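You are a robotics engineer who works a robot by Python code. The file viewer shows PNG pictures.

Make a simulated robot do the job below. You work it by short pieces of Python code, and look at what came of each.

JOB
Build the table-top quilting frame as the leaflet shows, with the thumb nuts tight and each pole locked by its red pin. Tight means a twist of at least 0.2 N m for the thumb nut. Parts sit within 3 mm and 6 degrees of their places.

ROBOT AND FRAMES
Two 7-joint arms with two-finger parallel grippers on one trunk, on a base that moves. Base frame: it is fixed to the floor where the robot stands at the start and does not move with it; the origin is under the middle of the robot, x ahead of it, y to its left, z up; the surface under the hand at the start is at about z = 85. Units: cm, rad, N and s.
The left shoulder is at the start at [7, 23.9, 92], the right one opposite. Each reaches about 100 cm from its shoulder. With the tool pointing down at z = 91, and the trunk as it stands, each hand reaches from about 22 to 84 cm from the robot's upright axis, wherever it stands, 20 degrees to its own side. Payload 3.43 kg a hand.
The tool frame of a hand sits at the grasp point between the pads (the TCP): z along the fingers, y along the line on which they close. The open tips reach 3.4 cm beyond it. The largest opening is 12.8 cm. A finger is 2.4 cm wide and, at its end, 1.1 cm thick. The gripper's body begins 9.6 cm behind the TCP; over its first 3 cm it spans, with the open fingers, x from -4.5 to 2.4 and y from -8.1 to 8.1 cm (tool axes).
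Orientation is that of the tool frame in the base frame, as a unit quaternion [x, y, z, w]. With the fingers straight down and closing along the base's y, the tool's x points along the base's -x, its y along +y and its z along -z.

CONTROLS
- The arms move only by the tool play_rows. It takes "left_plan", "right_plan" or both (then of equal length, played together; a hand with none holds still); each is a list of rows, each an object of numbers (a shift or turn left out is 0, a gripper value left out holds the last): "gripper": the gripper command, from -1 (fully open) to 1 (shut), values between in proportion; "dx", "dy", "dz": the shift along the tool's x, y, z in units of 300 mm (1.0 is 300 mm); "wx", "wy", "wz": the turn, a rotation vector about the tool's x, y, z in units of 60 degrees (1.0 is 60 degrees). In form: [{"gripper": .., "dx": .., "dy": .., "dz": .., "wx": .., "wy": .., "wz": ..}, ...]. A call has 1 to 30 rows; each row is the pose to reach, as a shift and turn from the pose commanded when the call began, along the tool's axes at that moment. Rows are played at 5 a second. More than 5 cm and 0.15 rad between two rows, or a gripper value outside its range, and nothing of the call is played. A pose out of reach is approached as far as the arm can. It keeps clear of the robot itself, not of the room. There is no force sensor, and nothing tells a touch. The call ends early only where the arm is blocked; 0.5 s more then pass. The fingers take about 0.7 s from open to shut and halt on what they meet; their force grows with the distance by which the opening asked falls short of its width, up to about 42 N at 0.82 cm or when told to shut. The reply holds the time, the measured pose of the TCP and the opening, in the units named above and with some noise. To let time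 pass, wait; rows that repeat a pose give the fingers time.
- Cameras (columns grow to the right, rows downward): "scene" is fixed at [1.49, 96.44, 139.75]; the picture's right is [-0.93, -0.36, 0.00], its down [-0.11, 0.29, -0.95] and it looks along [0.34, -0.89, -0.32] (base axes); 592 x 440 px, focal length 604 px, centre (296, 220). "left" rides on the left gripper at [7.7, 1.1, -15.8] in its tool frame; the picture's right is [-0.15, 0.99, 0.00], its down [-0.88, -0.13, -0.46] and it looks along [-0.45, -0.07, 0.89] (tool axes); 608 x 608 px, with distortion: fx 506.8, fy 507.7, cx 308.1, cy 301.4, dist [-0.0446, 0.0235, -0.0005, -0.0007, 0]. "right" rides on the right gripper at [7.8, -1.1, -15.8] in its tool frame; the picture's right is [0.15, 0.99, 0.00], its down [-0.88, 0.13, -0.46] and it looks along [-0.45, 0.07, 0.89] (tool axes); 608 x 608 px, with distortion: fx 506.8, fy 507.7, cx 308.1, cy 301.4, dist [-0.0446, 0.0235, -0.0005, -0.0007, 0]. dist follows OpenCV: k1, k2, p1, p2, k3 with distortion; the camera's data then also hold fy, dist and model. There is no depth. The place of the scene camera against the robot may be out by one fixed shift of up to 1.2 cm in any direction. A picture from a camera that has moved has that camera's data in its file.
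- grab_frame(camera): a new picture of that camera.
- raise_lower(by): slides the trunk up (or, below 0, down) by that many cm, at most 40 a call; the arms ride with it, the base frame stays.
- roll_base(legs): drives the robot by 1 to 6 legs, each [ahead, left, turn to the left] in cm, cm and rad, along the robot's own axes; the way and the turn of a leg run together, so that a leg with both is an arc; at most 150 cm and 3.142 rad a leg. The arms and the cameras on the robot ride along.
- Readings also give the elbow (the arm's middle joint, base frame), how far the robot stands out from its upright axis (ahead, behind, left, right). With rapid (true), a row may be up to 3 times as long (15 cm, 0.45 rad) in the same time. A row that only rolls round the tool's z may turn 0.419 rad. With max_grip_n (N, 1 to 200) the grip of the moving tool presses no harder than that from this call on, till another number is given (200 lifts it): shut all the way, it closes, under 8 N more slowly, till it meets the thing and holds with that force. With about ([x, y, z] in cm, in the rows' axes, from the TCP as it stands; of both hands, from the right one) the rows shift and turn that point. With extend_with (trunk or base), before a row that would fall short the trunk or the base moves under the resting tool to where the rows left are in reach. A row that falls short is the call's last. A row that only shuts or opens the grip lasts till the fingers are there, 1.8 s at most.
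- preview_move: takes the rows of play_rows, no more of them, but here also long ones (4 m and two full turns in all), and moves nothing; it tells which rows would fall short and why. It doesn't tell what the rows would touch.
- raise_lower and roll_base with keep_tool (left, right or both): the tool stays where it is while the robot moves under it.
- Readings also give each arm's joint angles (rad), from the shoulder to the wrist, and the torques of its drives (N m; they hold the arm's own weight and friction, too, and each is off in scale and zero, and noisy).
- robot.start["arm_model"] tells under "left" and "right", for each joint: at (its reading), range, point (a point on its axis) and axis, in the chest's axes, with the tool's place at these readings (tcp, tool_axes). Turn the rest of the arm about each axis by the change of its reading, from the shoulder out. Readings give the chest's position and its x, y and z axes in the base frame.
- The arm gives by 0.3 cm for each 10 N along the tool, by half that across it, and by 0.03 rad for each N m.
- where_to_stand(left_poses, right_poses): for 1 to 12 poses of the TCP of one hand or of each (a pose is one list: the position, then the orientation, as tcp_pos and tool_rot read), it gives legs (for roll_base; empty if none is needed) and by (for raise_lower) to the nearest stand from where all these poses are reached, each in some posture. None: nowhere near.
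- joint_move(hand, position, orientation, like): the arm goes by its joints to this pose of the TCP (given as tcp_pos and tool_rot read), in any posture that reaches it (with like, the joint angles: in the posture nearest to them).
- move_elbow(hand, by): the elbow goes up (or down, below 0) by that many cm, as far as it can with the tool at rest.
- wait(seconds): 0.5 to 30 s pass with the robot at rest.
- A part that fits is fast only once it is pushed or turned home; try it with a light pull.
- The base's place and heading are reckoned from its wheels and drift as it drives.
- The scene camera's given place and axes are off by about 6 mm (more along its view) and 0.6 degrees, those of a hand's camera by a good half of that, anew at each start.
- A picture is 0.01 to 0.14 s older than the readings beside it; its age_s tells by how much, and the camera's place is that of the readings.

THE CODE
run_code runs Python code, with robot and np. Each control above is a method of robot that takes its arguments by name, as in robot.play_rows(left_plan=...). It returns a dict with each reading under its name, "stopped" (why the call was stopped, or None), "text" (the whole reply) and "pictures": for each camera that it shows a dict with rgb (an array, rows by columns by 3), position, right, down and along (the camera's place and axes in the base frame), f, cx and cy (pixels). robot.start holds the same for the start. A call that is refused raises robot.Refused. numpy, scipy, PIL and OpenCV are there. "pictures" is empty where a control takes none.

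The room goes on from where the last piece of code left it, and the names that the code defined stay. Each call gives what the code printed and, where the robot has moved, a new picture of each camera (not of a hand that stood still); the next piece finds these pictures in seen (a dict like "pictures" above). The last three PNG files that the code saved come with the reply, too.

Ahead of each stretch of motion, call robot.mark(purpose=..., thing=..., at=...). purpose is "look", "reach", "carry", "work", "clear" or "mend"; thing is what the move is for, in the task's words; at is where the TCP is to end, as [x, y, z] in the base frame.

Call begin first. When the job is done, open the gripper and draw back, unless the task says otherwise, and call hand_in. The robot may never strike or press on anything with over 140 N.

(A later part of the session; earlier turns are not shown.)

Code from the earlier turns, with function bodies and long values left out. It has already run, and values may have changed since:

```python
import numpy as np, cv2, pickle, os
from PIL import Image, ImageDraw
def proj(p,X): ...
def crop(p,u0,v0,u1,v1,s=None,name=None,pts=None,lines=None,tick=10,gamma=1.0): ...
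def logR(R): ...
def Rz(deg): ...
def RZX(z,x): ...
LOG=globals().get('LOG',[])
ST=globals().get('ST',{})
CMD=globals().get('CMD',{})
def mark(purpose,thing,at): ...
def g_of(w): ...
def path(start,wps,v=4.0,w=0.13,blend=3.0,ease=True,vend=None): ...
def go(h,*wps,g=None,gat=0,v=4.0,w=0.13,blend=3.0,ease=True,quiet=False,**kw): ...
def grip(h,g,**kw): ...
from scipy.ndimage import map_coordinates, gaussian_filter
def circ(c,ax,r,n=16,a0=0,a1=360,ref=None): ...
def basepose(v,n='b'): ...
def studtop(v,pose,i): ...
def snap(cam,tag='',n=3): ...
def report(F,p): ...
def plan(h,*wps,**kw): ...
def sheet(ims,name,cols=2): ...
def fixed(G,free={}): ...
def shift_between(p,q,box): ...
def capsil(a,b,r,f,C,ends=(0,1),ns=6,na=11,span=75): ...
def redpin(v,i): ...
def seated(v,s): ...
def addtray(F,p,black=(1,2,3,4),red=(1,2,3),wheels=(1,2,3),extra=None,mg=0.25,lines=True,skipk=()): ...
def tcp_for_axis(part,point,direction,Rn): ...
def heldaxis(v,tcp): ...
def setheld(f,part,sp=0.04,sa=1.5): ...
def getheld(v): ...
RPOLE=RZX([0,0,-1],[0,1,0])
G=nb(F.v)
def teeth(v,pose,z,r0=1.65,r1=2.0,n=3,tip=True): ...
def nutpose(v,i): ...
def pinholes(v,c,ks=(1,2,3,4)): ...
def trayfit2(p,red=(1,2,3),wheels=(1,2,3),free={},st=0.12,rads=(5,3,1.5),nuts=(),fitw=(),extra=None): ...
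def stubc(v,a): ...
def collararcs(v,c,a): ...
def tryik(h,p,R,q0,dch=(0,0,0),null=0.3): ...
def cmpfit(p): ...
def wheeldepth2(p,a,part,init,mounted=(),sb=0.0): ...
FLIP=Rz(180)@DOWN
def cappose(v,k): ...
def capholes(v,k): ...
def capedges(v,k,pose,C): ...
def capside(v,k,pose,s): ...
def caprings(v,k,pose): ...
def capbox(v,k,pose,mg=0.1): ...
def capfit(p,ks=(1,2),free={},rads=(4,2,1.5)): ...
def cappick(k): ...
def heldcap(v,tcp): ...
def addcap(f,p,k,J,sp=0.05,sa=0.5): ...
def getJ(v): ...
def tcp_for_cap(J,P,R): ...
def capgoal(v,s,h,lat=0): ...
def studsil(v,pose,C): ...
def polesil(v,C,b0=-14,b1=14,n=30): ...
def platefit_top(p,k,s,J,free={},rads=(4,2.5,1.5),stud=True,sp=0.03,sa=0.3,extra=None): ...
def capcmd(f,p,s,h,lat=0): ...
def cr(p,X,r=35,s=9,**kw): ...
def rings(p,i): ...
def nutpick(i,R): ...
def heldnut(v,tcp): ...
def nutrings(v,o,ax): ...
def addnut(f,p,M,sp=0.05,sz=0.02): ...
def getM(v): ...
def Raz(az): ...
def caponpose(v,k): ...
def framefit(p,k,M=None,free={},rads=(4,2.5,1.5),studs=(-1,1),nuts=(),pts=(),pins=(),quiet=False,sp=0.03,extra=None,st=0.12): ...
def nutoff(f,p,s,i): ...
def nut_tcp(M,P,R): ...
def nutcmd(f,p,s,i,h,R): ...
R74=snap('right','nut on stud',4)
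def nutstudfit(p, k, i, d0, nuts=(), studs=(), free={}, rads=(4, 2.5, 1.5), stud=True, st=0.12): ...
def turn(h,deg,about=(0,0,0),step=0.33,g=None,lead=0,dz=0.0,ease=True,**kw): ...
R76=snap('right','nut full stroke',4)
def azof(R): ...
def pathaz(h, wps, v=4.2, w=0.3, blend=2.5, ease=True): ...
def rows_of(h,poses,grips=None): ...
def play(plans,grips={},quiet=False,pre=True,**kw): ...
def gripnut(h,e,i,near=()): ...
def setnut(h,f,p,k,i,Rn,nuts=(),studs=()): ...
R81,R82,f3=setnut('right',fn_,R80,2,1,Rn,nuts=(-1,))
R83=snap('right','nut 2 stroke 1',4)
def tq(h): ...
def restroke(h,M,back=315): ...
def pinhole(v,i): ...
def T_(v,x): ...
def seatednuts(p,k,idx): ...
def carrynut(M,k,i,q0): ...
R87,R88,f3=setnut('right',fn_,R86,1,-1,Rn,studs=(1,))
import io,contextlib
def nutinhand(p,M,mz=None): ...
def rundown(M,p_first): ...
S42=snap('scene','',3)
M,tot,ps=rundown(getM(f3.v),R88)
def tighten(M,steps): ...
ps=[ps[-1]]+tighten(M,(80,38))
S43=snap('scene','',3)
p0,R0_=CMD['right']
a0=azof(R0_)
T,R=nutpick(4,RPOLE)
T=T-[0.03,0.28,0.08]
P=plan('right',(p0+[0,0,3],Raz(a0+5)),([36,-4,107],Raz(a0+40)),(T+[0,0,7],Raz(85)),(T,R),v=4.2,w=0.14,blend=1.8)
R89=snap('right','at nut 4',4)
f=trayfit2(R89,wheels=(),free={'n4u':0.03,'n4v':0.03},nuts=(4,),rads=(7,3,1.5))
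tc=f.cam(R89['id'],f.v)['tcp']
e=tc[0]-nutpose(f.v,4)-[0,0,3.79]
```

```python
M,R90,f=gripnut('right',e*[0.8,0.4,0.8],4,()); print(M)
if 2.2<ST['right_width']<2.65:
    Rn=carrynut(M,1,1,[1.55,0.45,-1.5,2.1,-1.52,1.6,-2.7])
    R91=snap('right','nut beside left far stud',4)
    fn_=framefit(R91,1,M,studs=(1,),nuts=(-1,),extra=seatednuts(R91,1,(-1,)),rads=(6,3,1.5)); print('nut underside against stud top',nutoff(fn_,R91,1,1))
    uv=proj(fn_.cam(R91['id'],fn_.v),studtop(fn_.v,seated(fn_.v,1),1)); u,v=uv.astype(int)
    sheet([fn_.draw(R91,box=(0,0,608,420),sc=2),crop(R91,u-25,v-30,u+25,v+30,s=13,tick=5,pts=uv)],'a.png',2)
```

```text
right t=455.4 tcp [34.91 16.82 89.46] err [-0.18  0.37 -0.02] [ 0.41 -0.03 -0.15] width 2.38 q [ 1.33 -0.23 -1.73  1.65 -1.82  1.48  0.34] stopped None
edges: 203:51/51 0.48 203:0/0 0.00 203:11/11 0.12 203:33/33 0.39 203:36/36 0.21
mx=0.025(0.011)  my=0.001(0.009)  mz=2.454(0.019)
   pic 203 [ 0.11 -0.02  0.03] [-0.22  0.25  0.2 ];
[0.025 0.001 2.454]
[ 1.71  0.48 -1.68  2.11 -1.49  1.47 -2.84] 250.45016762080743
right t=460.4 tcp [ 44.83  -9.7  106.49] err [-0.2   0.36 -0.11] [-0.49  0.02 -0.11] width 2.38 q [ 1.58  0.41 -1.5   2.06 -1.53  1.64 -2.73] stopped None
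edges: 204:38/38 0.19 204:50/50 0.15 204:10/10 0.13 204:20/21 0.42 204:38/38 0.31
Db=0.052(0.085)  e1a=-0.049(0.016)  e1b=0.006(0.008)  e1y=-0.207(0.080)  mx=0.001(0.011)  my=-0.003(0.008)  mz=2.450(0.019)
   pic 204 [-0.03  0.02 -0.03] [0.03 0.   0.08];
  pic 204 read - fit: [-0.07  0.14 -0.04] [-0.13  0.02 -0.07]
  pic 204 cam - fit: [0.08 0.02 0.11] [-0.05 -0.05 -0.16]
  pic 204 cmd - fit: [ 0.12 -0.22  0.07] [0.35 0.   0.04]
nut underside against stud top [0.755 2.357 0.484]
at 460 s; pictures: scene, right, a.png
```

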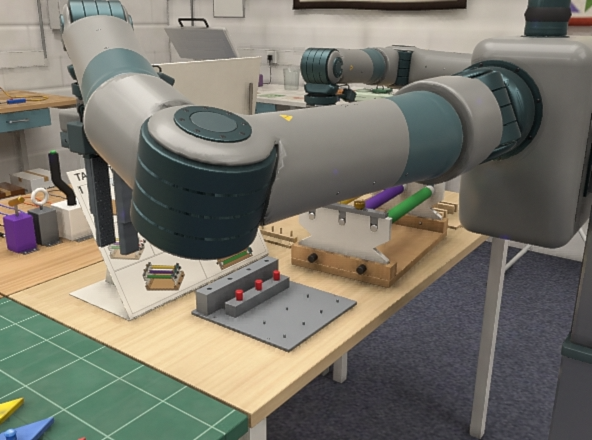

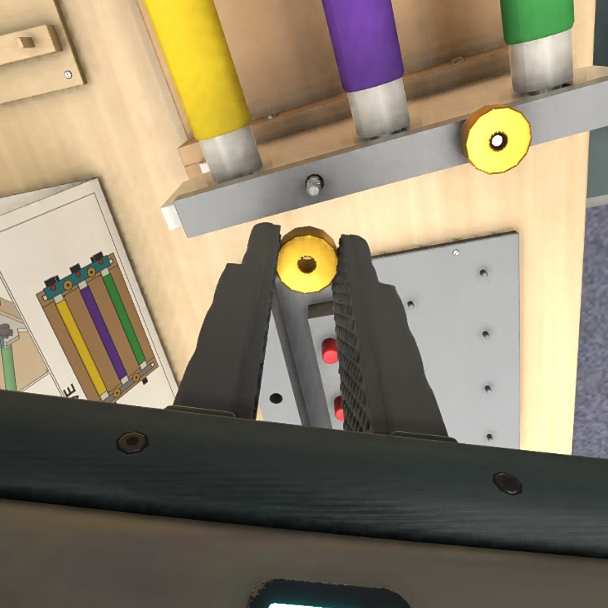

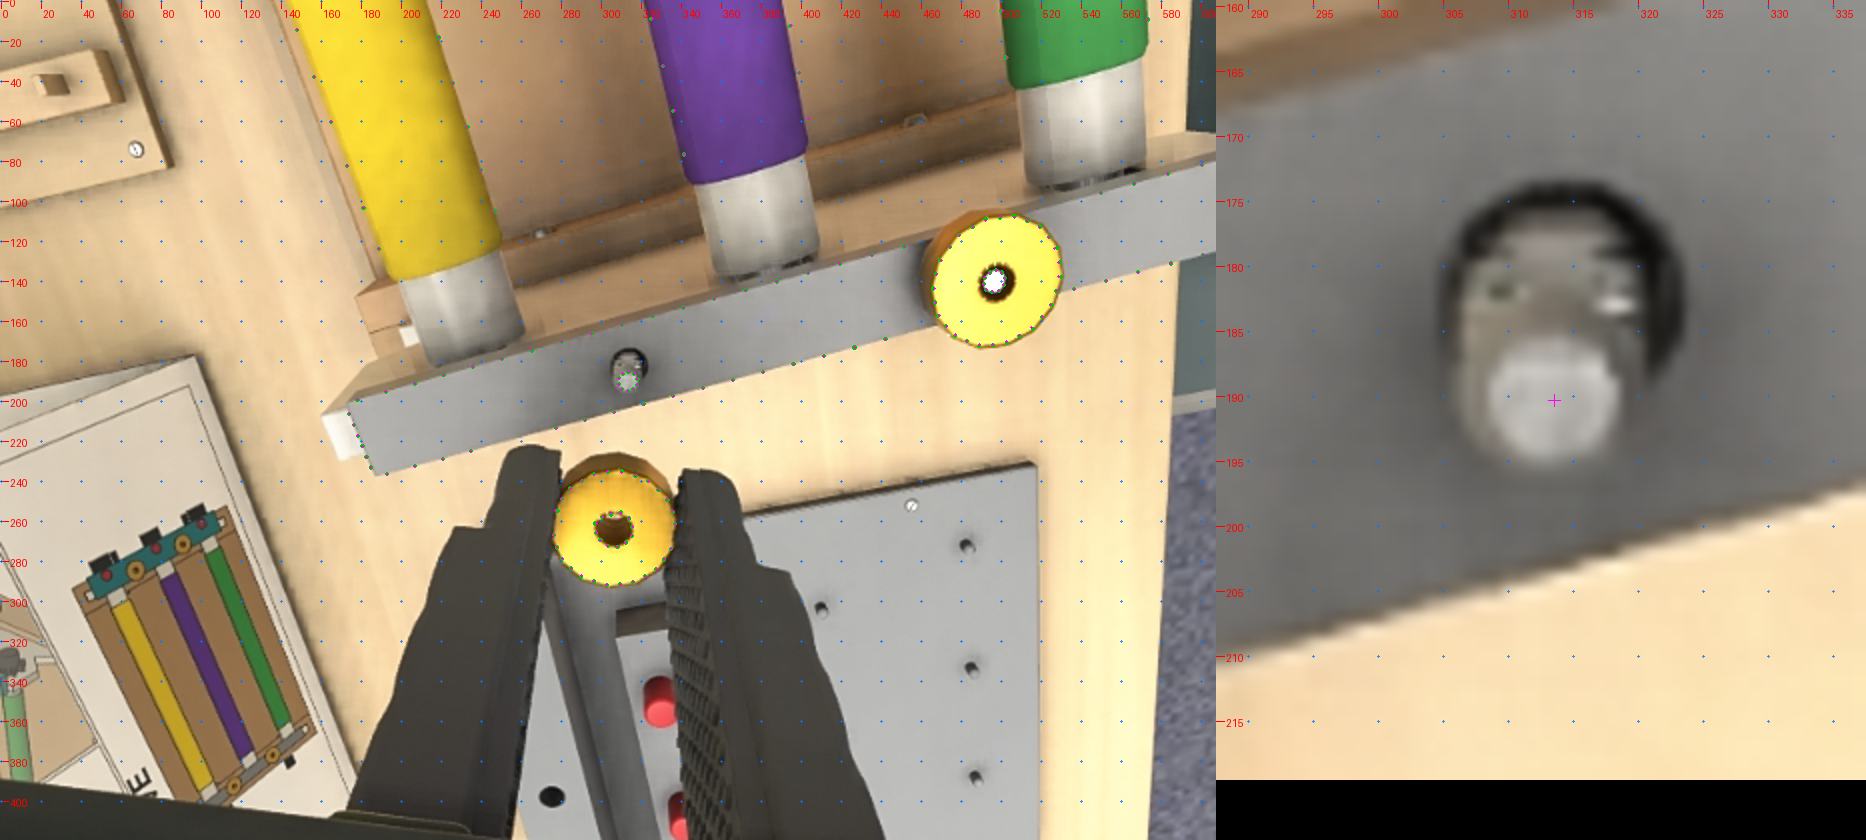

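```python
R92,R93,f3=setnut('right',fn_,R91,1,1,Rn,nuts=(-1,))
M,lvl=nutinhand(R93,getM(f3.v)); print('level',lvl,M)
ps=[R93]
if -1.7<lvl<-0.3:
    mark('work','thumb nut',CMD['right'][0]); S44=snap('scene','',3)
    M,tot,ps=rundown(M*[1,0,1],R93)
    if tot>=1460 and tq('right')<0.38: ps+=tighten(M,(70,30))
    S45=snap('scene','',3); print(shift_between(S42,S45,(290,240,420,290)))
sheet([crop(p,270,215,345,305,s=5,tick=5) for p in ps],'a.png',4)
```

```text
right t=461.7 tcp [ 44.13 -12.14 106.45] err [-0.11  0.4  -0.02] [ 0.05 -0.1  -0.16] width 2.38 q [ 1.58  0.48 -1.49  2.12 -1.53  1.63 -2.74] stopped None
edges: 205:37/37 0.23 205:37/38 0.07 205:36/36 0.52
Db=0.065(0.085)  e1a=-0.049(0.003)  e1b=0.006(0.003)  e1y=-0.210(0.029)  mx=0.001(0.008)  my=-0.004(0.006)  mz=2.449(0.016)
   pic 205 [-0.12 -0.02 -0.01] [ 0.02 -0.12  0.06];
  pic 205 read - fit: [ 0.06  0.18 -0.02] [ 0.11  0.09 -0.04]
  pic 205 cam - fit: [0.12 0.11 0.08] [-0.23  0.12 -0.18]
  pic 205 cmd - fit: [ 0.18 -0.22  0.  ] [0.06 0.2  0.12]
over the stud [-0.066 -0.091  0.42 ]
right t=462.9 tcp [ 44.   -12.07 105.21] err [-0.3   0.38  0.01] [-0.03 -0.02 -0.16] width 2.38 q [ 1.57  0.48 -1.52  2.11 -1.55  1.61 -2.74] stopped None
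edges: 206:38/38 0.22 206:33/34 0.16 206:35/35 0.59
Db=0.085(0.085)  e1a=-0.048(0.003)  e1b=0.006(0.003)  e1y=-0.196(0.029)  mx=0.000(0.012)  my=-0.001(0.008)  mz=2.452(0.020)
   pic 206 [-0.04 -0.04  0.08] [-0.07  0.   -0.11];
  pic 206 read - fit: [-0.12  0.19 -0.11] [0.19 0.04 0.12]
  pic 206 cam - fit: [0.11 0.11 0.  ] [-0.15 -0.08  0.04]
  pic 206 cmd - fit: [ 0.18 -0.19 -0.12] [0.22 0.05 0.27]
on the stud [-0.015 -0.059 -0.733] [ 0.    -0.001  2.452] [ 0.001 -0.003  2.45 ]
level -0.7999999999985903 [-0.    -0.001  2.454]
right t=466.8 tcp [ 44.08 -11.93 105.18] err [-0.23  0.52  0.07] [-0.05  0.11 -0.14] width 2.38 q [ 1.52  0.48 -1.47  2.11 -1.57  1.65  2.76] stopped None
   torques [23.13, 0.17, 10.28, -2.38, -1.31, -0.19, 0.12]
>>> total 315 nut x -0.02 stud level -0.4 torque 0.12
right t=470.8 tcp [ 44.22 -11.95 105.02] err [-0.07  0.5  -0.09] [ 0.05  0.06 -0.16] width 3.72 q [ 1.48  0.48 -1.43  2.11 -1.58  1.69 -2.74] stopped None
   torques [23.56, -0.6, 9.85, -0.3, 0.04, -0.02, -0.03]
right t=476.0 tcp [ 44.01 -12.03 105.09] err [-0.28  0.42  0.06] [ 0.21 -0.14 -0.14] width 2.34 q [ 1.4   0.46 -1.33  2.12 -1.62  1.78  2.76] stopped None
   torques [23.67, 0.91, 10.66, -0.78, -0.57, -0.03, 0.07]
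>>> total 630 nut x -0.02 stud level 0.6 torque 0.07
right t=480.0 tcp [ 44.3  -11.86 104.86] err [ 0.02  0.59 -0.17] [0.22 0.21 0.1 ] width 3.71 q [ 1.48  0.47 -1.43  2.11 -1.59  1.69 -2.75] stopped None
   torques [22.94, 0.04, 9.87, 0.23, 0.01, -0.01, 0.05]
right t=485.1 tcp [ 44.03 -11.97 104.99] err [-0.23  0.48  0.05] [ 0.21 -0.14 -0.14] width 2.33 q [ 1.46  0.47 -1.4   2.12 -1.6   1.72  2.76] stopped None
   torques [23.95, 0.6, 10.9, -1.11, -0.49, -0.01, 0.12]
>>> total 945 nut x 0.01 stud level 1.3 torque 0.12
right t=489.3 tcp [ 44.14 -12.03 105.07] err [-0.13  0.41  0.13] [0.06 0.22 0.  ] width 3.73 q [ 1.48  0.48 -1.42  2.11 -1.58  1.7  -2.74] stopped None
   torques [24.01, 0.36, 9.92, 0.12, 0.14, 0.07, 0.04]
right t=494.6 tcp [ 44.13 -12.03 104.8 ] err [-0.1   0.42 -0.06] [ 0.26 -0.04 -0.14] width 2.35 q [ 1.44  0.47 -1.38  2.12 -1.61  1.73  2.76] stopped None
   torques [24.1, 0.05, 10.85, -1.03, -0.57, 0.21, 0.07]
>>> total 1260 nut x 0.05 stud level 2.4 torque 0.07
right t=498.9 tcp [ 44.12 -12.13 104.68] err [-0.15  0.32 -0.18] [-0.11  0.07 -0.  ] width 3.7 q [ 1.48  0.48 -1.43  2.11 -1.59  1.7  -2.74] stopped None
   torques [23.16, 0.19, 10.1, 0.59, 0.12, -0.03, 0.03]
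right t=502.9 tcp [ 44.11 -11.95 104.62] err [-0.23  0.39 -0.19] [ 0.06 -0.01  0.2 ] width 2.34 q [ 1.46  0.47 -1.4   2.11 -1.6   1.71  0.75] stopped None
   torques [23.6, 0.73, 10.97, -1.64, -0.56, -0.43, 0.22]
>>> total 1460 nut x -0.05 stud level 3.6 torque 0.22
right t=504.7 tcp [ 44.24 -11.96 104.62] err [-0.1   0.42 -0.19] [-0.24  0.1   0.48] width 2.34 q [ 1.45  0.46 -1.4   2.11 -1.61  1.73  1.96] stopped None
   torques [23.83, 0.27, 10.88, -0.7, -0.57, -0.26, 0.37]
>>> 70 0.37 2.34
right t=505.9 tcp [ 44.09 -11.88 104.66] err [-0.25  0.52 -0.15] [-0.03  0.25  0.71] width 2.37 q [ 1.44  0.47 -1.38  2.11 -1.61  1.74  2.48] stopped None
   torques [23.88, 0.48, 10.98, -1.34, -0.62, -0.09, 0.58]
>>> 30 0.58 2.37
(array([-0.112, -0.023], dtype=float32), 0.9928932031484421)
at 506 s; pictures: scene, right, a.png
```

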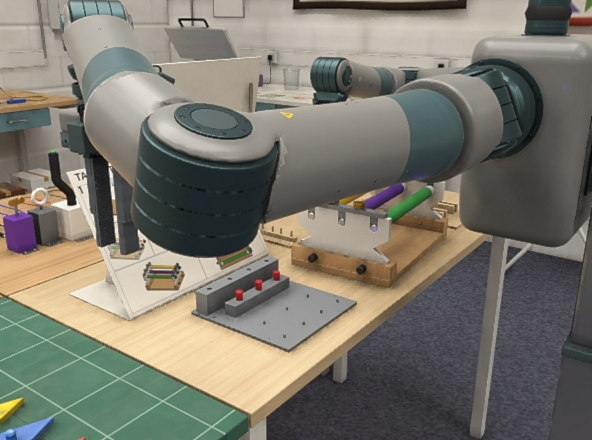

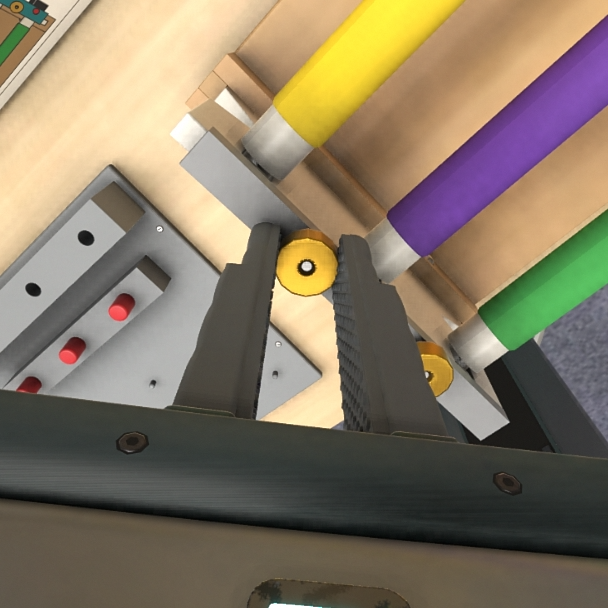

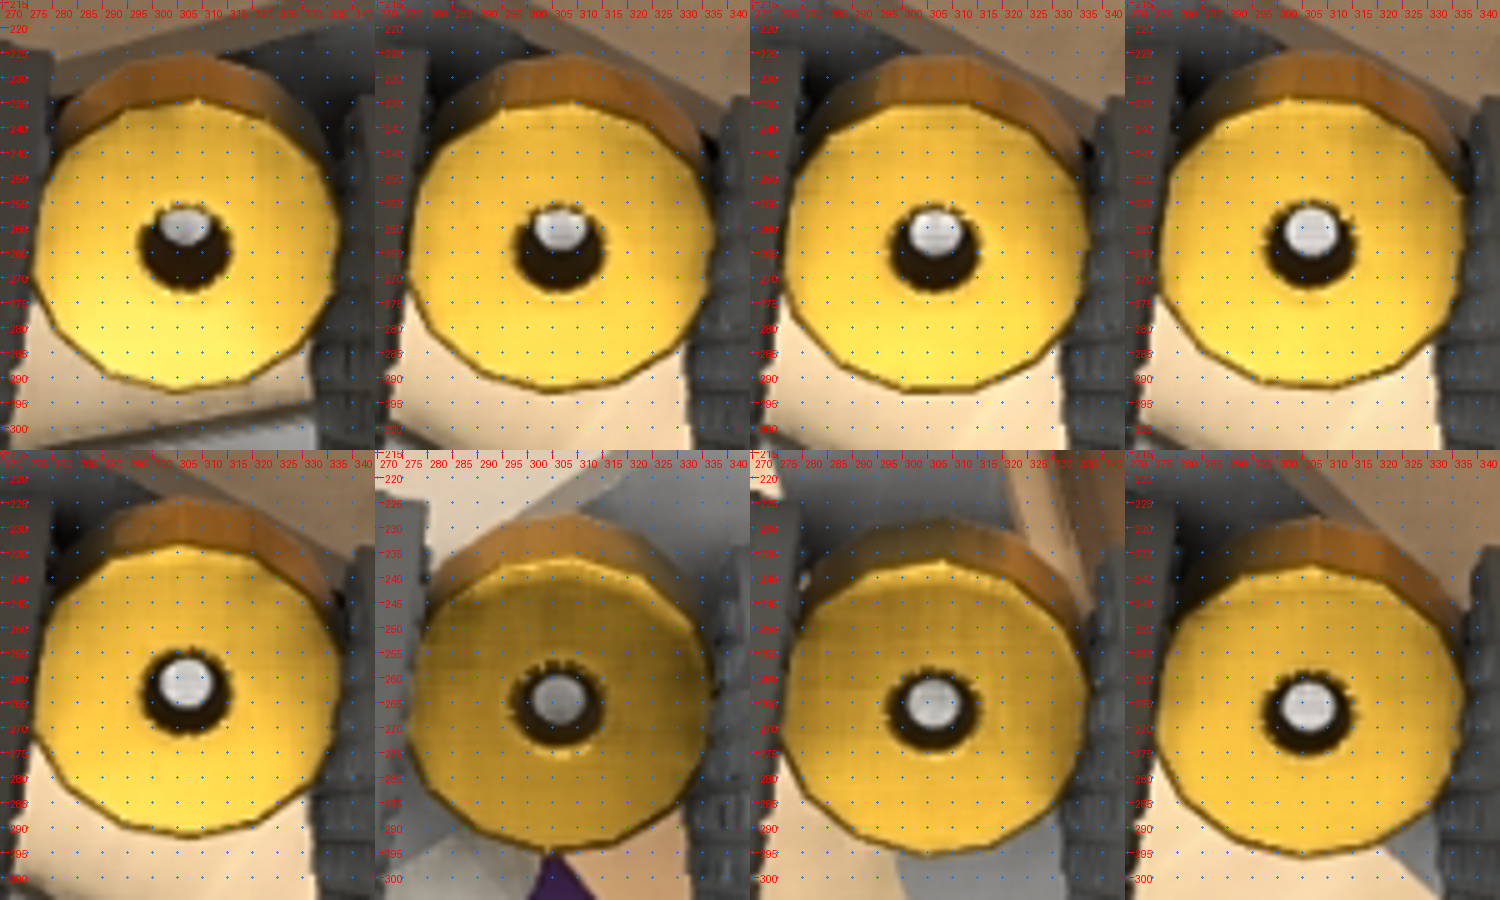

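```python
def wheelon(v,a):
    Rb=basepose(v)[1]; return stubc(v,a)+Rb[:,1]*(v['oT']-v['oJ']+v[f'W{a+1}b']), RZX(-Rb[:,1],[0,0,1])@Rz(v[f'W{a+1}p'])
for a in(0,1,2): G[f'W{a}b']=0; G[f'W{a}p']=0
ims=[]
for p in(R76,R83,LOG[180] if LOG[180]['cam']=='right' else LOG[179]):
    f=framefit(p,2,None,studs=(),nuts=(-1,1),free={'Cb':0.05})
    c=f.cam(p['id'],f.v)
    for a in(-1,0,1):
        pose=wheelon(f.v,a); uv=proj(c,pose[0]-basepose(G)[1][:,1]*1.0); u,v=uv.astype(int)
        if 50<u<560 and 40<v<400:
            X=teeth(f.v,pose,f.v['gt'],1.6,2.1,4)[0]
            ims.append(crop(p,u-55,v-45,u+55,v+35,s=5,tick=0,gamma=0.5,pts=None))
            d=ImageDraw.Draw(ims[-1])
            for x,y in proj(c,X): x,y=(x-(u-55)+.5)*5,(y-(v-45)+.5)*5; d.ellipse([x-1.5,y-1.5,x+1.5,y+1.5],fill=(255,0,255))
            d.text((4,4),'%d a=%d'%(p['id'],a),fill=(255,0,0))
sheet(ims,'a.png',3)
```

```text
edges: 139:48/48 0.13 139:36/36 0.10 139:24/24 0.23
Cb=0.021(0.047)  e2a=-0.119(0.020)  e2b=-0.060(0.038)  e2y=0.073(0.129)
   pic 139 [-0.05 -0.02 -0.06] [0.07 0.03 0.09];
  pic 139 read - fit: [-0.12  0.07  0.05] [-0.03  0.03 -0.16]
  pic 139 cam - fit: [ 0.09 -0.11  0.04] [-0.06 -0.13 -0.15]
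  pic 139 cmd - fit: [0.22 0.04 0.08] [-0.23  0.02  0.25]
edges: 173:46/46 0.08 173:36/36 0.09 173:37/37 0.27
Cb=0.023(0.047)  e2a=-0.118(0.018)  e2b=-0.059(0.038)  e2y=0.034(0.114)
   pic 173 [-0.16 -0.03  0.02] [0.16 0.08 0.04];
  pic 173 read - fit: [ 0.01  0.13 -0.06] [-0.03  0.01  0.01]
  pic 173 cam - fit: [ 0.15 -0.15  0.09] [-0.28 -0.11 -0.15]
  pic 173 cmd - fit: [ 0.34  0.05 -0.05] [-0.33 -0.29  0.05]
edges: 179:53/53 0.07 179:29/29 0.10 179:37/37 0.36
Cb=0.021(0.047)  e2a=-0.115(0.017)  e2b=-0.060(0.038)  e2y=0.062(0.101)
   pic 179 [-0.12 -0.02 -0.  ] [ 0.09 -0.02 -0.06];
  pic 179 read - fit: [-0.07  0.06 -0.08] [-0.09  0.17  0.12]
  pic 179 cam - fit: [-0.02 -0.01  0.07] [-0.11 -0.1   0.04]
  pic 179 cmd - fit: [0.42 0.01 0.04] [-0.04 -0.23 -0.1 ]
at 506 s; pictures: a.png
```

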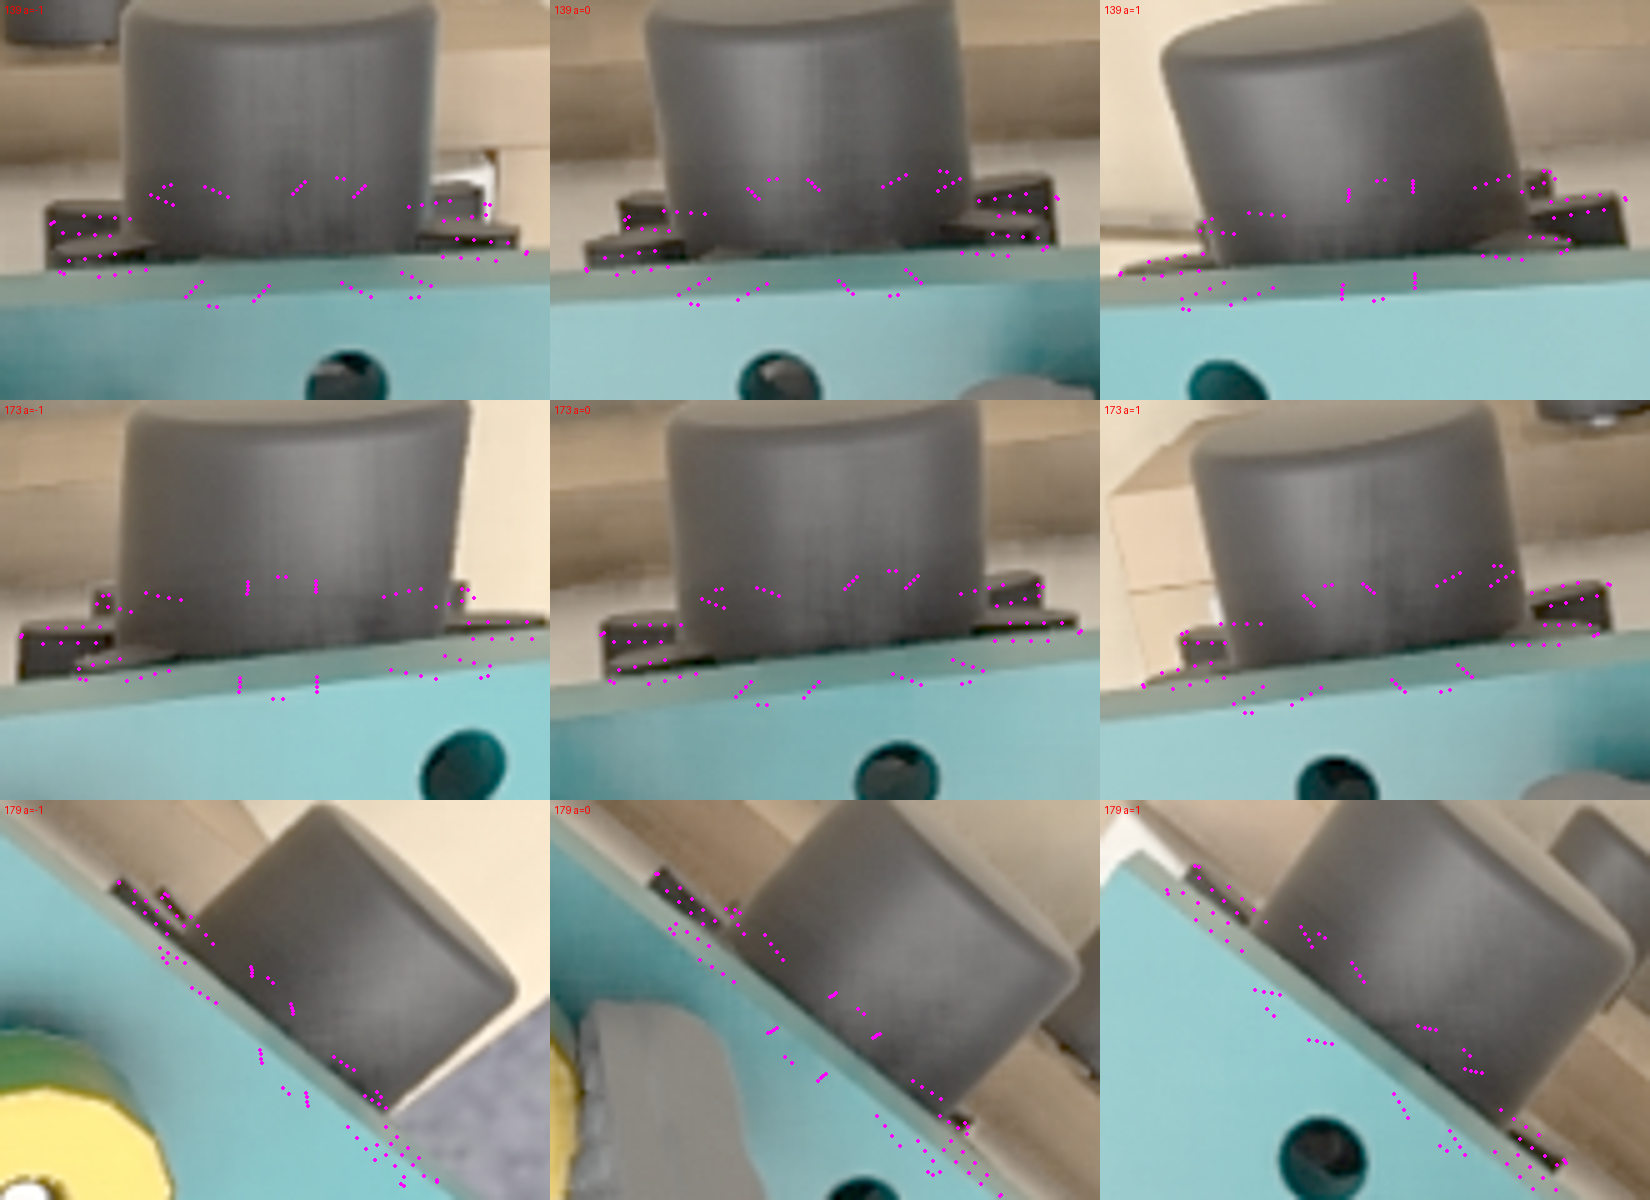

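```python
G['e2a']=-0.115; G['e2b']=-0.06; G['e2y']=0.05; G['Cb']=0.02
def redpick(i): return redpin(G,i)[0]+[0,0,0.4+3.39],FLIP
p0,R0_=CMD['right']; a0=azof(R0_); mark('clear','thumb nut',p0+[0,0,3.5]); grip('right',g_of(3.6),max_grip_n=24)
T,R=redpick(1); T=T-[-0.05,0.25,0.0]; mark('reach','red pin',T)
P=plan('right',(p0+[0,0,3],Raz(a0+4)),([45,-4,106.8],Raz(a0*0.45)),(T+[0,0,6],R),(T,R),v=4.0,w=0.14,blend=1.8)
gr=[None]*len(P); gr[3]=g_of(2.8)
for a in P: print(a[0].round(1),end='')
play({'right':P},{'right':gr})
R94=snap('right','at red pin 1',4)
f=trayfit2(R94,wheels=(),rads=(7,3,1.5)); tc=f.cam(R94['id'],f.v)['tcp']; e=tc[0]-redpick(1)[0]; print('off',e,np.degrees(logR(tc[1]@FLIP.T)))
f.draw(R94,box=(100,60,500,400)).save('a.png')
```

```text
right t=506.5 tcp [ 44.19 -11.9  104.63] err [-0.15  0.51 -0.18] [ 0.23 -0.07 -0.12] width 3.54 q [ 1.44  0.47 -1.38  2.11 -1.61  1.73  2.49] stopped None
[ 44.3 -12.3 106.6][ 44.5 -10.3 107.6][ 44.7  -7.7 107.2][ 44.9  -5.1 106.9][ 45.2  -2.6 105.1][ 45.5  -0.2 102.4][45.8  2.1 99.7][46.   3.7 96.6][46.   3.7 93.3][46.   3.7 91.9]right t=508.9 tcp [45.73  4.21 91.84] err [-0.22  0.47 -0.05] [-0.01  0.11  0.1 ] width 2.86 q [ 1.34  0.09 -1.62  1.73 -1.81  1.53  1.65] stopped None
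edges: 220:94/95 0.32 220:33/34 0.30 220:34/34 0.18 220:25/25 0.21 220:36/36 0.23

   pic 220 [0.06 0.08 0.02] [0.04 0.14 0.02];
  pic 220 read - fit: [-0.15  0.06 -0.03] [-0.06 -0.1   0.07]
  pic 220 cam - fit: [-0.07  0.17 -0.08] [-0.   -0.16 -0.15]
  pic 220 cmd - fit: [ 0.07 -0.41  0.03] [-0.05 -0.21 -0.02]
off [-0.018  0.163 -0.026] [0.049 0.209 0.02 ]
at 509 s; pictures: scene, right, a.png
```

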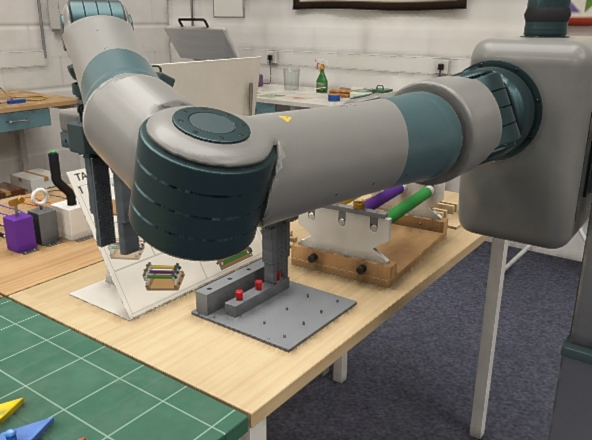

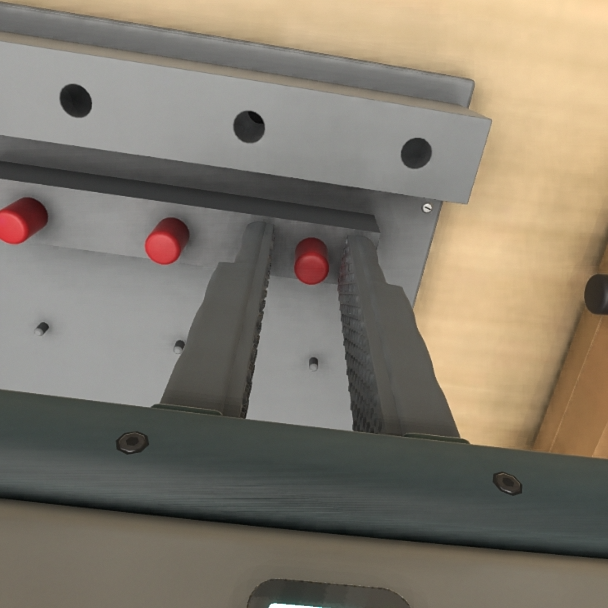

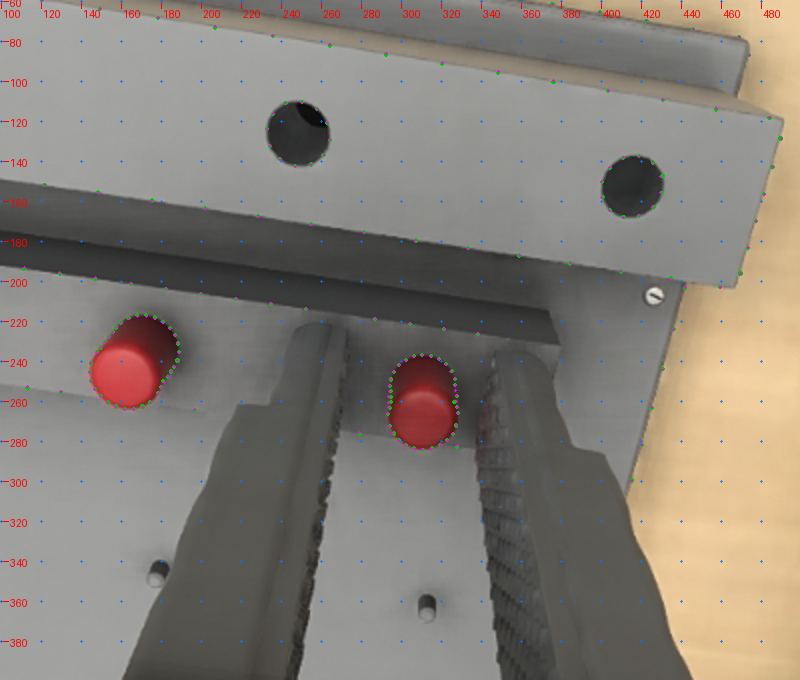

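```python
src='''
def redhead(v,c):
    o,a=heldaxis(v,c['tcp']); return capsil(o,o-a*v['rh'],v['rr'],0.15,c['position'],ns=4,span=65)
def redshank(v,c):
    o,a=heldaxis(v,c['tcp']); return capsil(o+a*1.15,o+a*v['rsl'],v['rsr'],0.08,c['position'],ends=(1,),ns=4,na=9,span=80)
def redbox(v,c):
    o,a=heldaxis(v,c['tcp']); R=RZX(a,c['tcp'][1][:,0]); return [((o,R),[-.8,-.8,-1.95],[.8,.8,.1]),((o,R),[-.4,-.4,0],[.4,.4,v['rsl']+.1])]
def gripred(i,e,left):
    p0,R0_=CMD['right']
    play({'right':[(p0-e,R0_)]*2},{'right':[None,1.0]},max_grip_n=200)
    if ST['right_width']>1.6: grip('right',1.0)
    p=snap('right','red pin %d gripped'%i,4)
    f=fixed(G,{}); f.pic(p,st=0.12,sr=0.003); addtray(f,p,(),left,()); f.edges(p,pinholes,sig=0.6,along=0.5)
    setheld(f,(np.array([0,0,3.79]),np.array([0,0,1.])),0.1,1.0); f.edges(p,redhead,sig=0.7,along=0.7,mg=0.0)
    f.extra.append(lambda v:(heldaxis(v,f.cam(p['id'],v)['tcp'])[0][2]-v['rz'])/0.01)
    f.solve(rads=(4,2,1.5)); return getheld(f.v),p,f
def redfit(p,part,a,pins=(),shank=True,free={},rads=(5,3,1.5),sp=0.03,sa=0.7):
    f=fixed(G,{'Cb':0.1,**free}); f.pic(p,st=0.12,sr=0.003); setheld(f,part,sp,sa)
    f.edges(p,redhead,sig=0.7,along=0.7,mg=0.0)
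    if shank: f.edges(p,redshank,sig=0.6,along=0.4,mg=None)
    def occ(v,c):
        B=redbox(v,c)+[((studtop(v,seated(v,-1),i),np.eye(3)),[-1.45,-1.45,-1.19],[1.45,1.45,0.3]) for i in(-1,1)]
        return B+[((pinhole(v,i),np.eye(3)),[-.8,-.8,0.02],[.8,.8,1.95]) for i in pins]
    f.edges(p,lambda v,c:capedges(v,2,caponpose(v,2),c['position']),occ,sig=0.6,thr=4)
    for i in(-1,0,1):
        if i not in pins: f.edges(p,lambda v,c,i=i:circ(pinhole(v,i),[0,0,1],v['cr2'],14),occ,sig=0.4,along=0.5)
    seatednuts(p,2,(-1,1))(f)
    f.edges(p,lambda v,c:polesil(v,c['position']),lambda v,c:occ(v,c)+[capbox(v,j,caponpose(v,j)) for j in(1,2)],sig=0.9)
    f.solve(rads=rads); report(f,p)
    o,ax=heldaxis(f.v,f.cam(p['id'],f.v)['tcp']); h=pinhole(f.v,a); f.tip=o+ax*f.v['rsl']-h; f.sh=o-h; f.ax=ax
    print('shoulder',f.sh,'tip',f.tip,'axis',ax); return f
def carryred(part,a,h):
    Rn=Raz(G['byaw']); T,R=tcp_for_axis(part,pinhole(G,a)+[0,0,h],np.array([0,0,-1.]),Rn); T=T+[0.2,-0.1,0]; p0,R0_=CMD['right']
    mark('carry','red pin',T-[0,0,h])
    A=plan('right',(p0+[0,0,3],R0_),v=1.5,ease=False); u=max(T[0],41)
    B=path(A[-1][:2],[(p0+[0,0,8],R0_),([p0[0]-0.5,min(-4,p0[1]-8),110.5],R0_),([u,-38,110.5],R),(T+[0,0,1.2],R),(T,R)],v=4.2,blend=2.0)
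    X=np.array([p+R_@(part[0]+part[1]*2.4) for p,R_,_ in A+B]); over=(X[:,1]<-9)&(X[:,1]>-46); print('lowest tip over the frame',X[over,2].min())
    play({'right':A+B})
'''
open('lib22.py','w').write(src); exec(src); G['rsl']=2.0; G['rsr']=0.28
PART,R95,f=gripred(1,e*[0,1,0],(2,3)); print(PART)
if 1.1<ST['right_width']<1.5:
    carryred(PART,-1,3.2)
    R96=snap('right','red pin over near hole',4)
    fr_=redfit(R96,PART,-1,shank=False)
    sheet([fr_.draw(R96,box=(150,0,450,420),sc=2),crop(R96,275,195,345,295,s=9,tick=5,gamma=0.7)],'a.png',2)
```

```text
right t=509.5 tcp [45.85  4.12 91.71] err [-0.1   0.54 -0.18] [-0.03  0.23  0.1 ] width 1.23 q [ 1.34  0.09 -1.62  1.73 -1.81  1.53  1.65] stopped None
edges: 221:96/98 0.31 221:34/34 0.15 221:22/22 0.28 221:36/36 0.25 221:25/25 0.21
qx=0.003(0.015)  qy=-0.004(0.014)  qz=3.731(0.015)  qb=0.011(0.653)  qg=-0.029(0.552)
   pic 221 [0.07 0.01 0.05] [ 0.06  0.06 -0.02];
(array([ 0.003, -0.004,  3.731]), array([ 0.   , -0.001,  1.   ]))
lowest tip over the frame 103.47731842406381
right t=514.0 tcp [ 35.77 -48.59 107.75] err [-0.1   0.43 -0.14] [-0.06 -0.14  0.03] width 1.23 q [ 1.4   1.46 -1.26  2.31 -1.49  1.69  0.77] stopped None
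edges: 222:25/25 0.15 222:21/21 0.12 222:7/7 0.26 222:14/14 0.12 222:0/0 0.00 222:38/38 0.84 222:0/0 0.00 222:38/38 0.13
Cb=-0.028(0.077)  qx=0.001(0.015)  qy=-0.002(0.013)  qz=3.731(0.028)  qb=-0.023(0.537)  qg=-0.234(0.546)
   pic 222 [ 0.04  0.07 -0.1 ] [ 0.08  0.41 -0.04];
  pic 222 read - fit: [-0.1   0.05  0.06] [-0.16 -0.4   0.09]
  pic 222 cam - fit: [-0.01  0.16  0.03] [ 0.04 -0.48 -0.03]
  pic 222 cmd - fit: [ 0.01 -0.38  0.19] [-0.1  -0.26  0.06]
shoulder [0.169 0.331 3.005] tip [0.158 0.341 1.005] axis [-0.005  0.005 -1.   ]
at 514 s; pictures: scene, right, a.png
```

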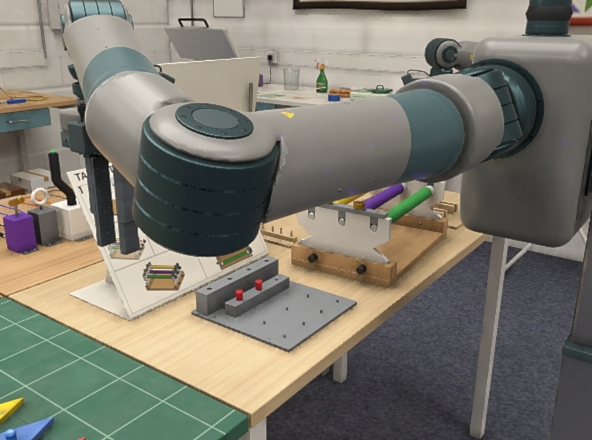

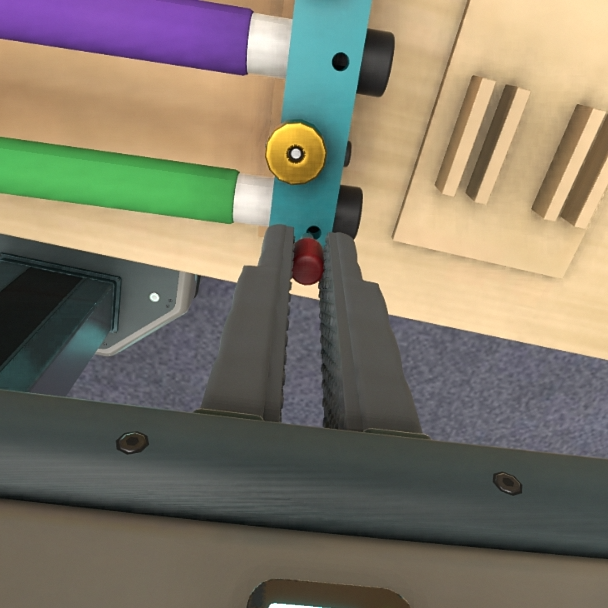

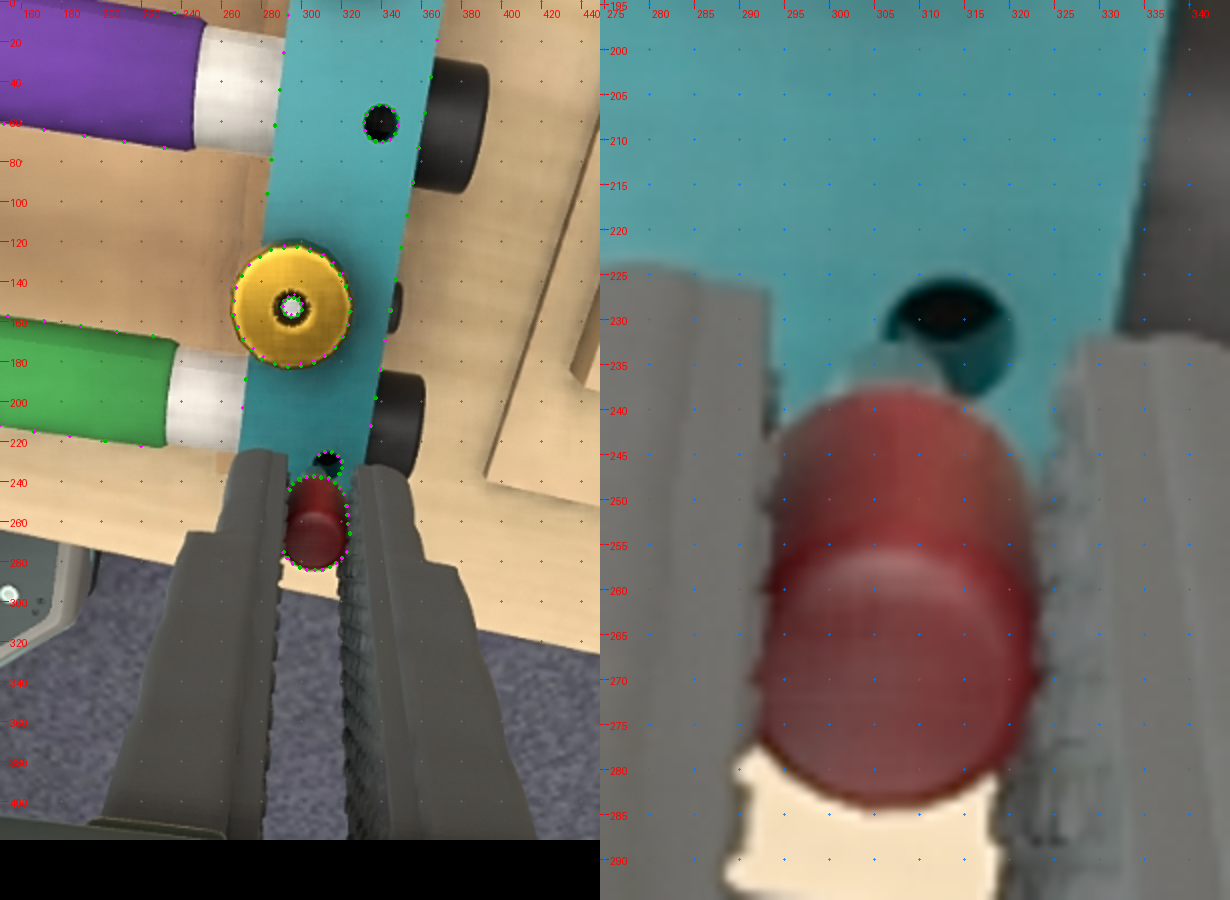

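```python
c=fr_.cam(R96['id'],fr_.v); o,ax=heldaxis(fr_.v,c['tcp'])
for L in(1.6,1.8,2.0): print(L,proj(c,o+ax*L+c['tcp'][1][:,0]*0.25).round(1))
G['rsl']=1.8
p0,R0_=CMD['right']; tip=fr_.sh+fr_.ax*1.8; a=p0-tip
go('right',(a+[-0.02,-0.04,0.35],R0_),v=0.7)
R97=snap('right','red pin at near hole',4)
fr_=redfit(R97,PART,-1,shank=False)
crop(R97,275,205,345,295,s=10,tick=5,gamma=0.7).save('a.png')
```

```text
1.6 [307.5 233.5]
1.8 [307.4 231.9]
2.0 [307.4 230.4]
right t=515.1 tcp [ 35.35 -49.   106.84] err [-0.34  0.4  -0.19] [-0.04 -0.25  0.03] width 1.23 q [ 1.38  1.48 -1.27  2.31 -1.51  1.66  0.75] stopped None
edges: 223:24/24 0.16 223:22/22 0.15 223:4/4 0.29 223:14/14 0.10 223:0/0 0.00 223:38/38 0.89 223:0/0 0.00 223:35/35 0.13
Cb=-0.022(0.077)  qx=-0.003(0.014)  qy=-0.013(0.013)  qz=3.730(0.028)  qb=0.029(0.536)  qg=-0.063(0.549)
   pic 223 [ 0.04  0.06 -0.11] [ 0.08  0.46 -0.04];
  pic 223 read - fit: [-0.2   0.09  0.01] [-0.16 -0.47  0.09]
  pic 223 cam - fit: [-0.04  0.04  0.13] [ 0.03 -0.53 -0.05]
  pic 223 cmd - fit: [ 0.14 -0.31  0.2 ] [-0.11 -0.22  0.07]
shoulder [-0.146 -0.11   2.142] tip [-0.152 -0.106  0.342] axis [-0.004  0.003 -1.   ]
at 515 s; pictures: scene, right, a.png
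```

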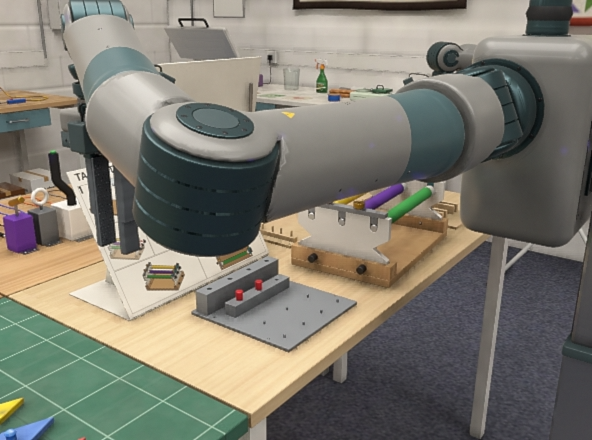

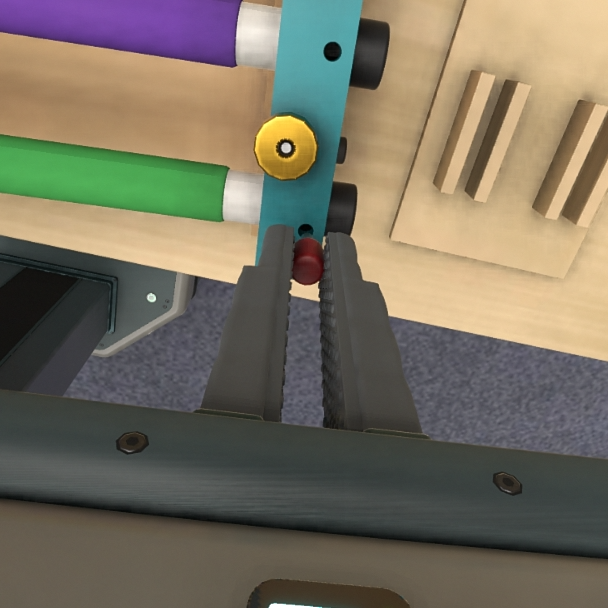

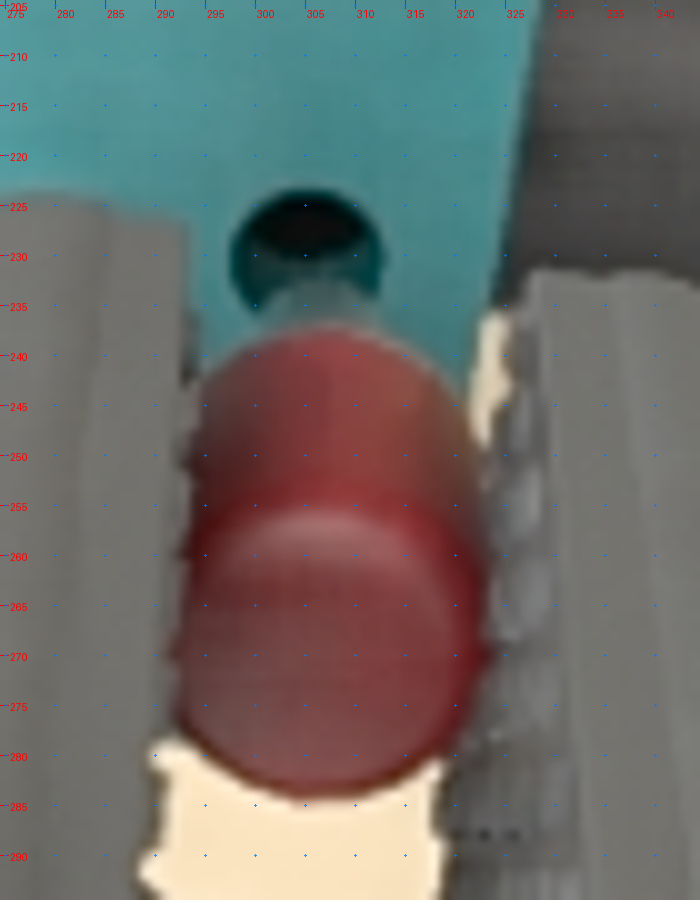

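```python
p0,R0_=CMD['right']; a=p0-fr_.tip
play({'right':[(a+[0,0,0.25],R0_),(a+[0,0,0.08],R0_)]})
R98=snap('right','red pin at near hole',4)
fr_=redfit(R98,PART,-1,shank=False); ims=[crop(R98,275,205,345,295,s=9,tick=5,gamma=0.7)]
if np.hypot(*fr_.tip[:2])<0.13:
    p0,R0_=CMD['right']; a=p0-fr_.tip*[0.7,0.7,1]; mark('work','red pin',a-[0,0,1.8])
    play({'right':[(a+[0,0,z],R0_) for z in(-0.15,-0.5,-0.9)]})
    R99=snap('right','red pin entering',4)
    fr_=redfit(R99,PART,-1,shank=False); ims.append(crop(R99,275,205,345,295,s=9,tick=5,gamma=0.7)); print(ST['right_joint torques'])
sheet(ims,'a.png',2)
```

```text
right t=515.9 tcp [ 35.62 -48.97 106.63] err [-0.22  0.33 -0.14] [ 0.05 -0.12  0.03] width 1.23 q [ 1.38  1.47 -1.27  2.31 -1.52  1.66  0.75] stopped None
edges: 224:22/22 0.32 224:22/22 0.29 224:0/0 0.00 224:14/14 0.19 224:0/0 0.00 224:38/38 0.62 224:0/0 0.00 224:34/34 0.19
Cb=-0.013(0.077)  qx=-0.002(0.015)  qy=0.003(0.015)  qz=3.729(0.028)  qb=0.113(0.552)  qg=-0.096(0.580)
   pic 224 [ 0.03  0.05 -0.14] [0.13 0.48 0.01];
  pic 224 read - fit: [-0.12  0.09  0.07] [-0.15 -0.47  0.04]
  pic 224 cam - fit: [-0.1  -0.    0.16] [-0.09 -0.54 -0.11]
  pic 224 cmd - fit: [ 0.11 -0.24  0.21] [-0.19 -0.35  0.02]
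shoulder [ 0.036 -0.096  1.876] tip [ 0.028 -0.088  0.076] axis [-0.004  0.005 -1.   ]
right t=517.5 tcp [ 35.45 -48.84 105.68] err [-0.37  0.39 -0.11] [-0.06 -0.14 -0.09] width 1.23 q [ 1.36  1.48 -1.28  2.31 -1.54  1.64  0.75] stopped None
edges: 225:25/25 0.29 225:24/24 0.22 225:0/0 0.00 225:14/14 0.20 225:0/0 0.00 225:38/38 0.70 225:0/0 0.00 225:32/32 0.15
Cb=0.021(0.077)  qx=0.014(0.015)  qy=0.007(0.014)  qz=3.733(0.028)  qb=0.314(0.552)  qg=0.080(0.557)
   pic 225 [ 0.07  0.   -0.1 ] [0.1  0.5  0.01];
  pic 225 read - fit: [-0.21  0.16  0.05] [-0.18 -0.49 -0.03]
  pic 225 cam - fit: [-0.16  0.04  0.07] [ 0.02 -0.57 -0.02]
  pic 225 cmd - fit: [ 0.16 -0.22  0.17] [-0.12 -0.35  0.05]
shoulder [-0.015 -0.093  0.94 ] tip [-0.016 -0.092 -0.86 ] axis [-0.001  0.001 -1.   ]
[9.48, 3.03, 9.05, -0.23, -0.02, -0.16, 0.08]
at 518 s; pictures: scene, right, a.png
```

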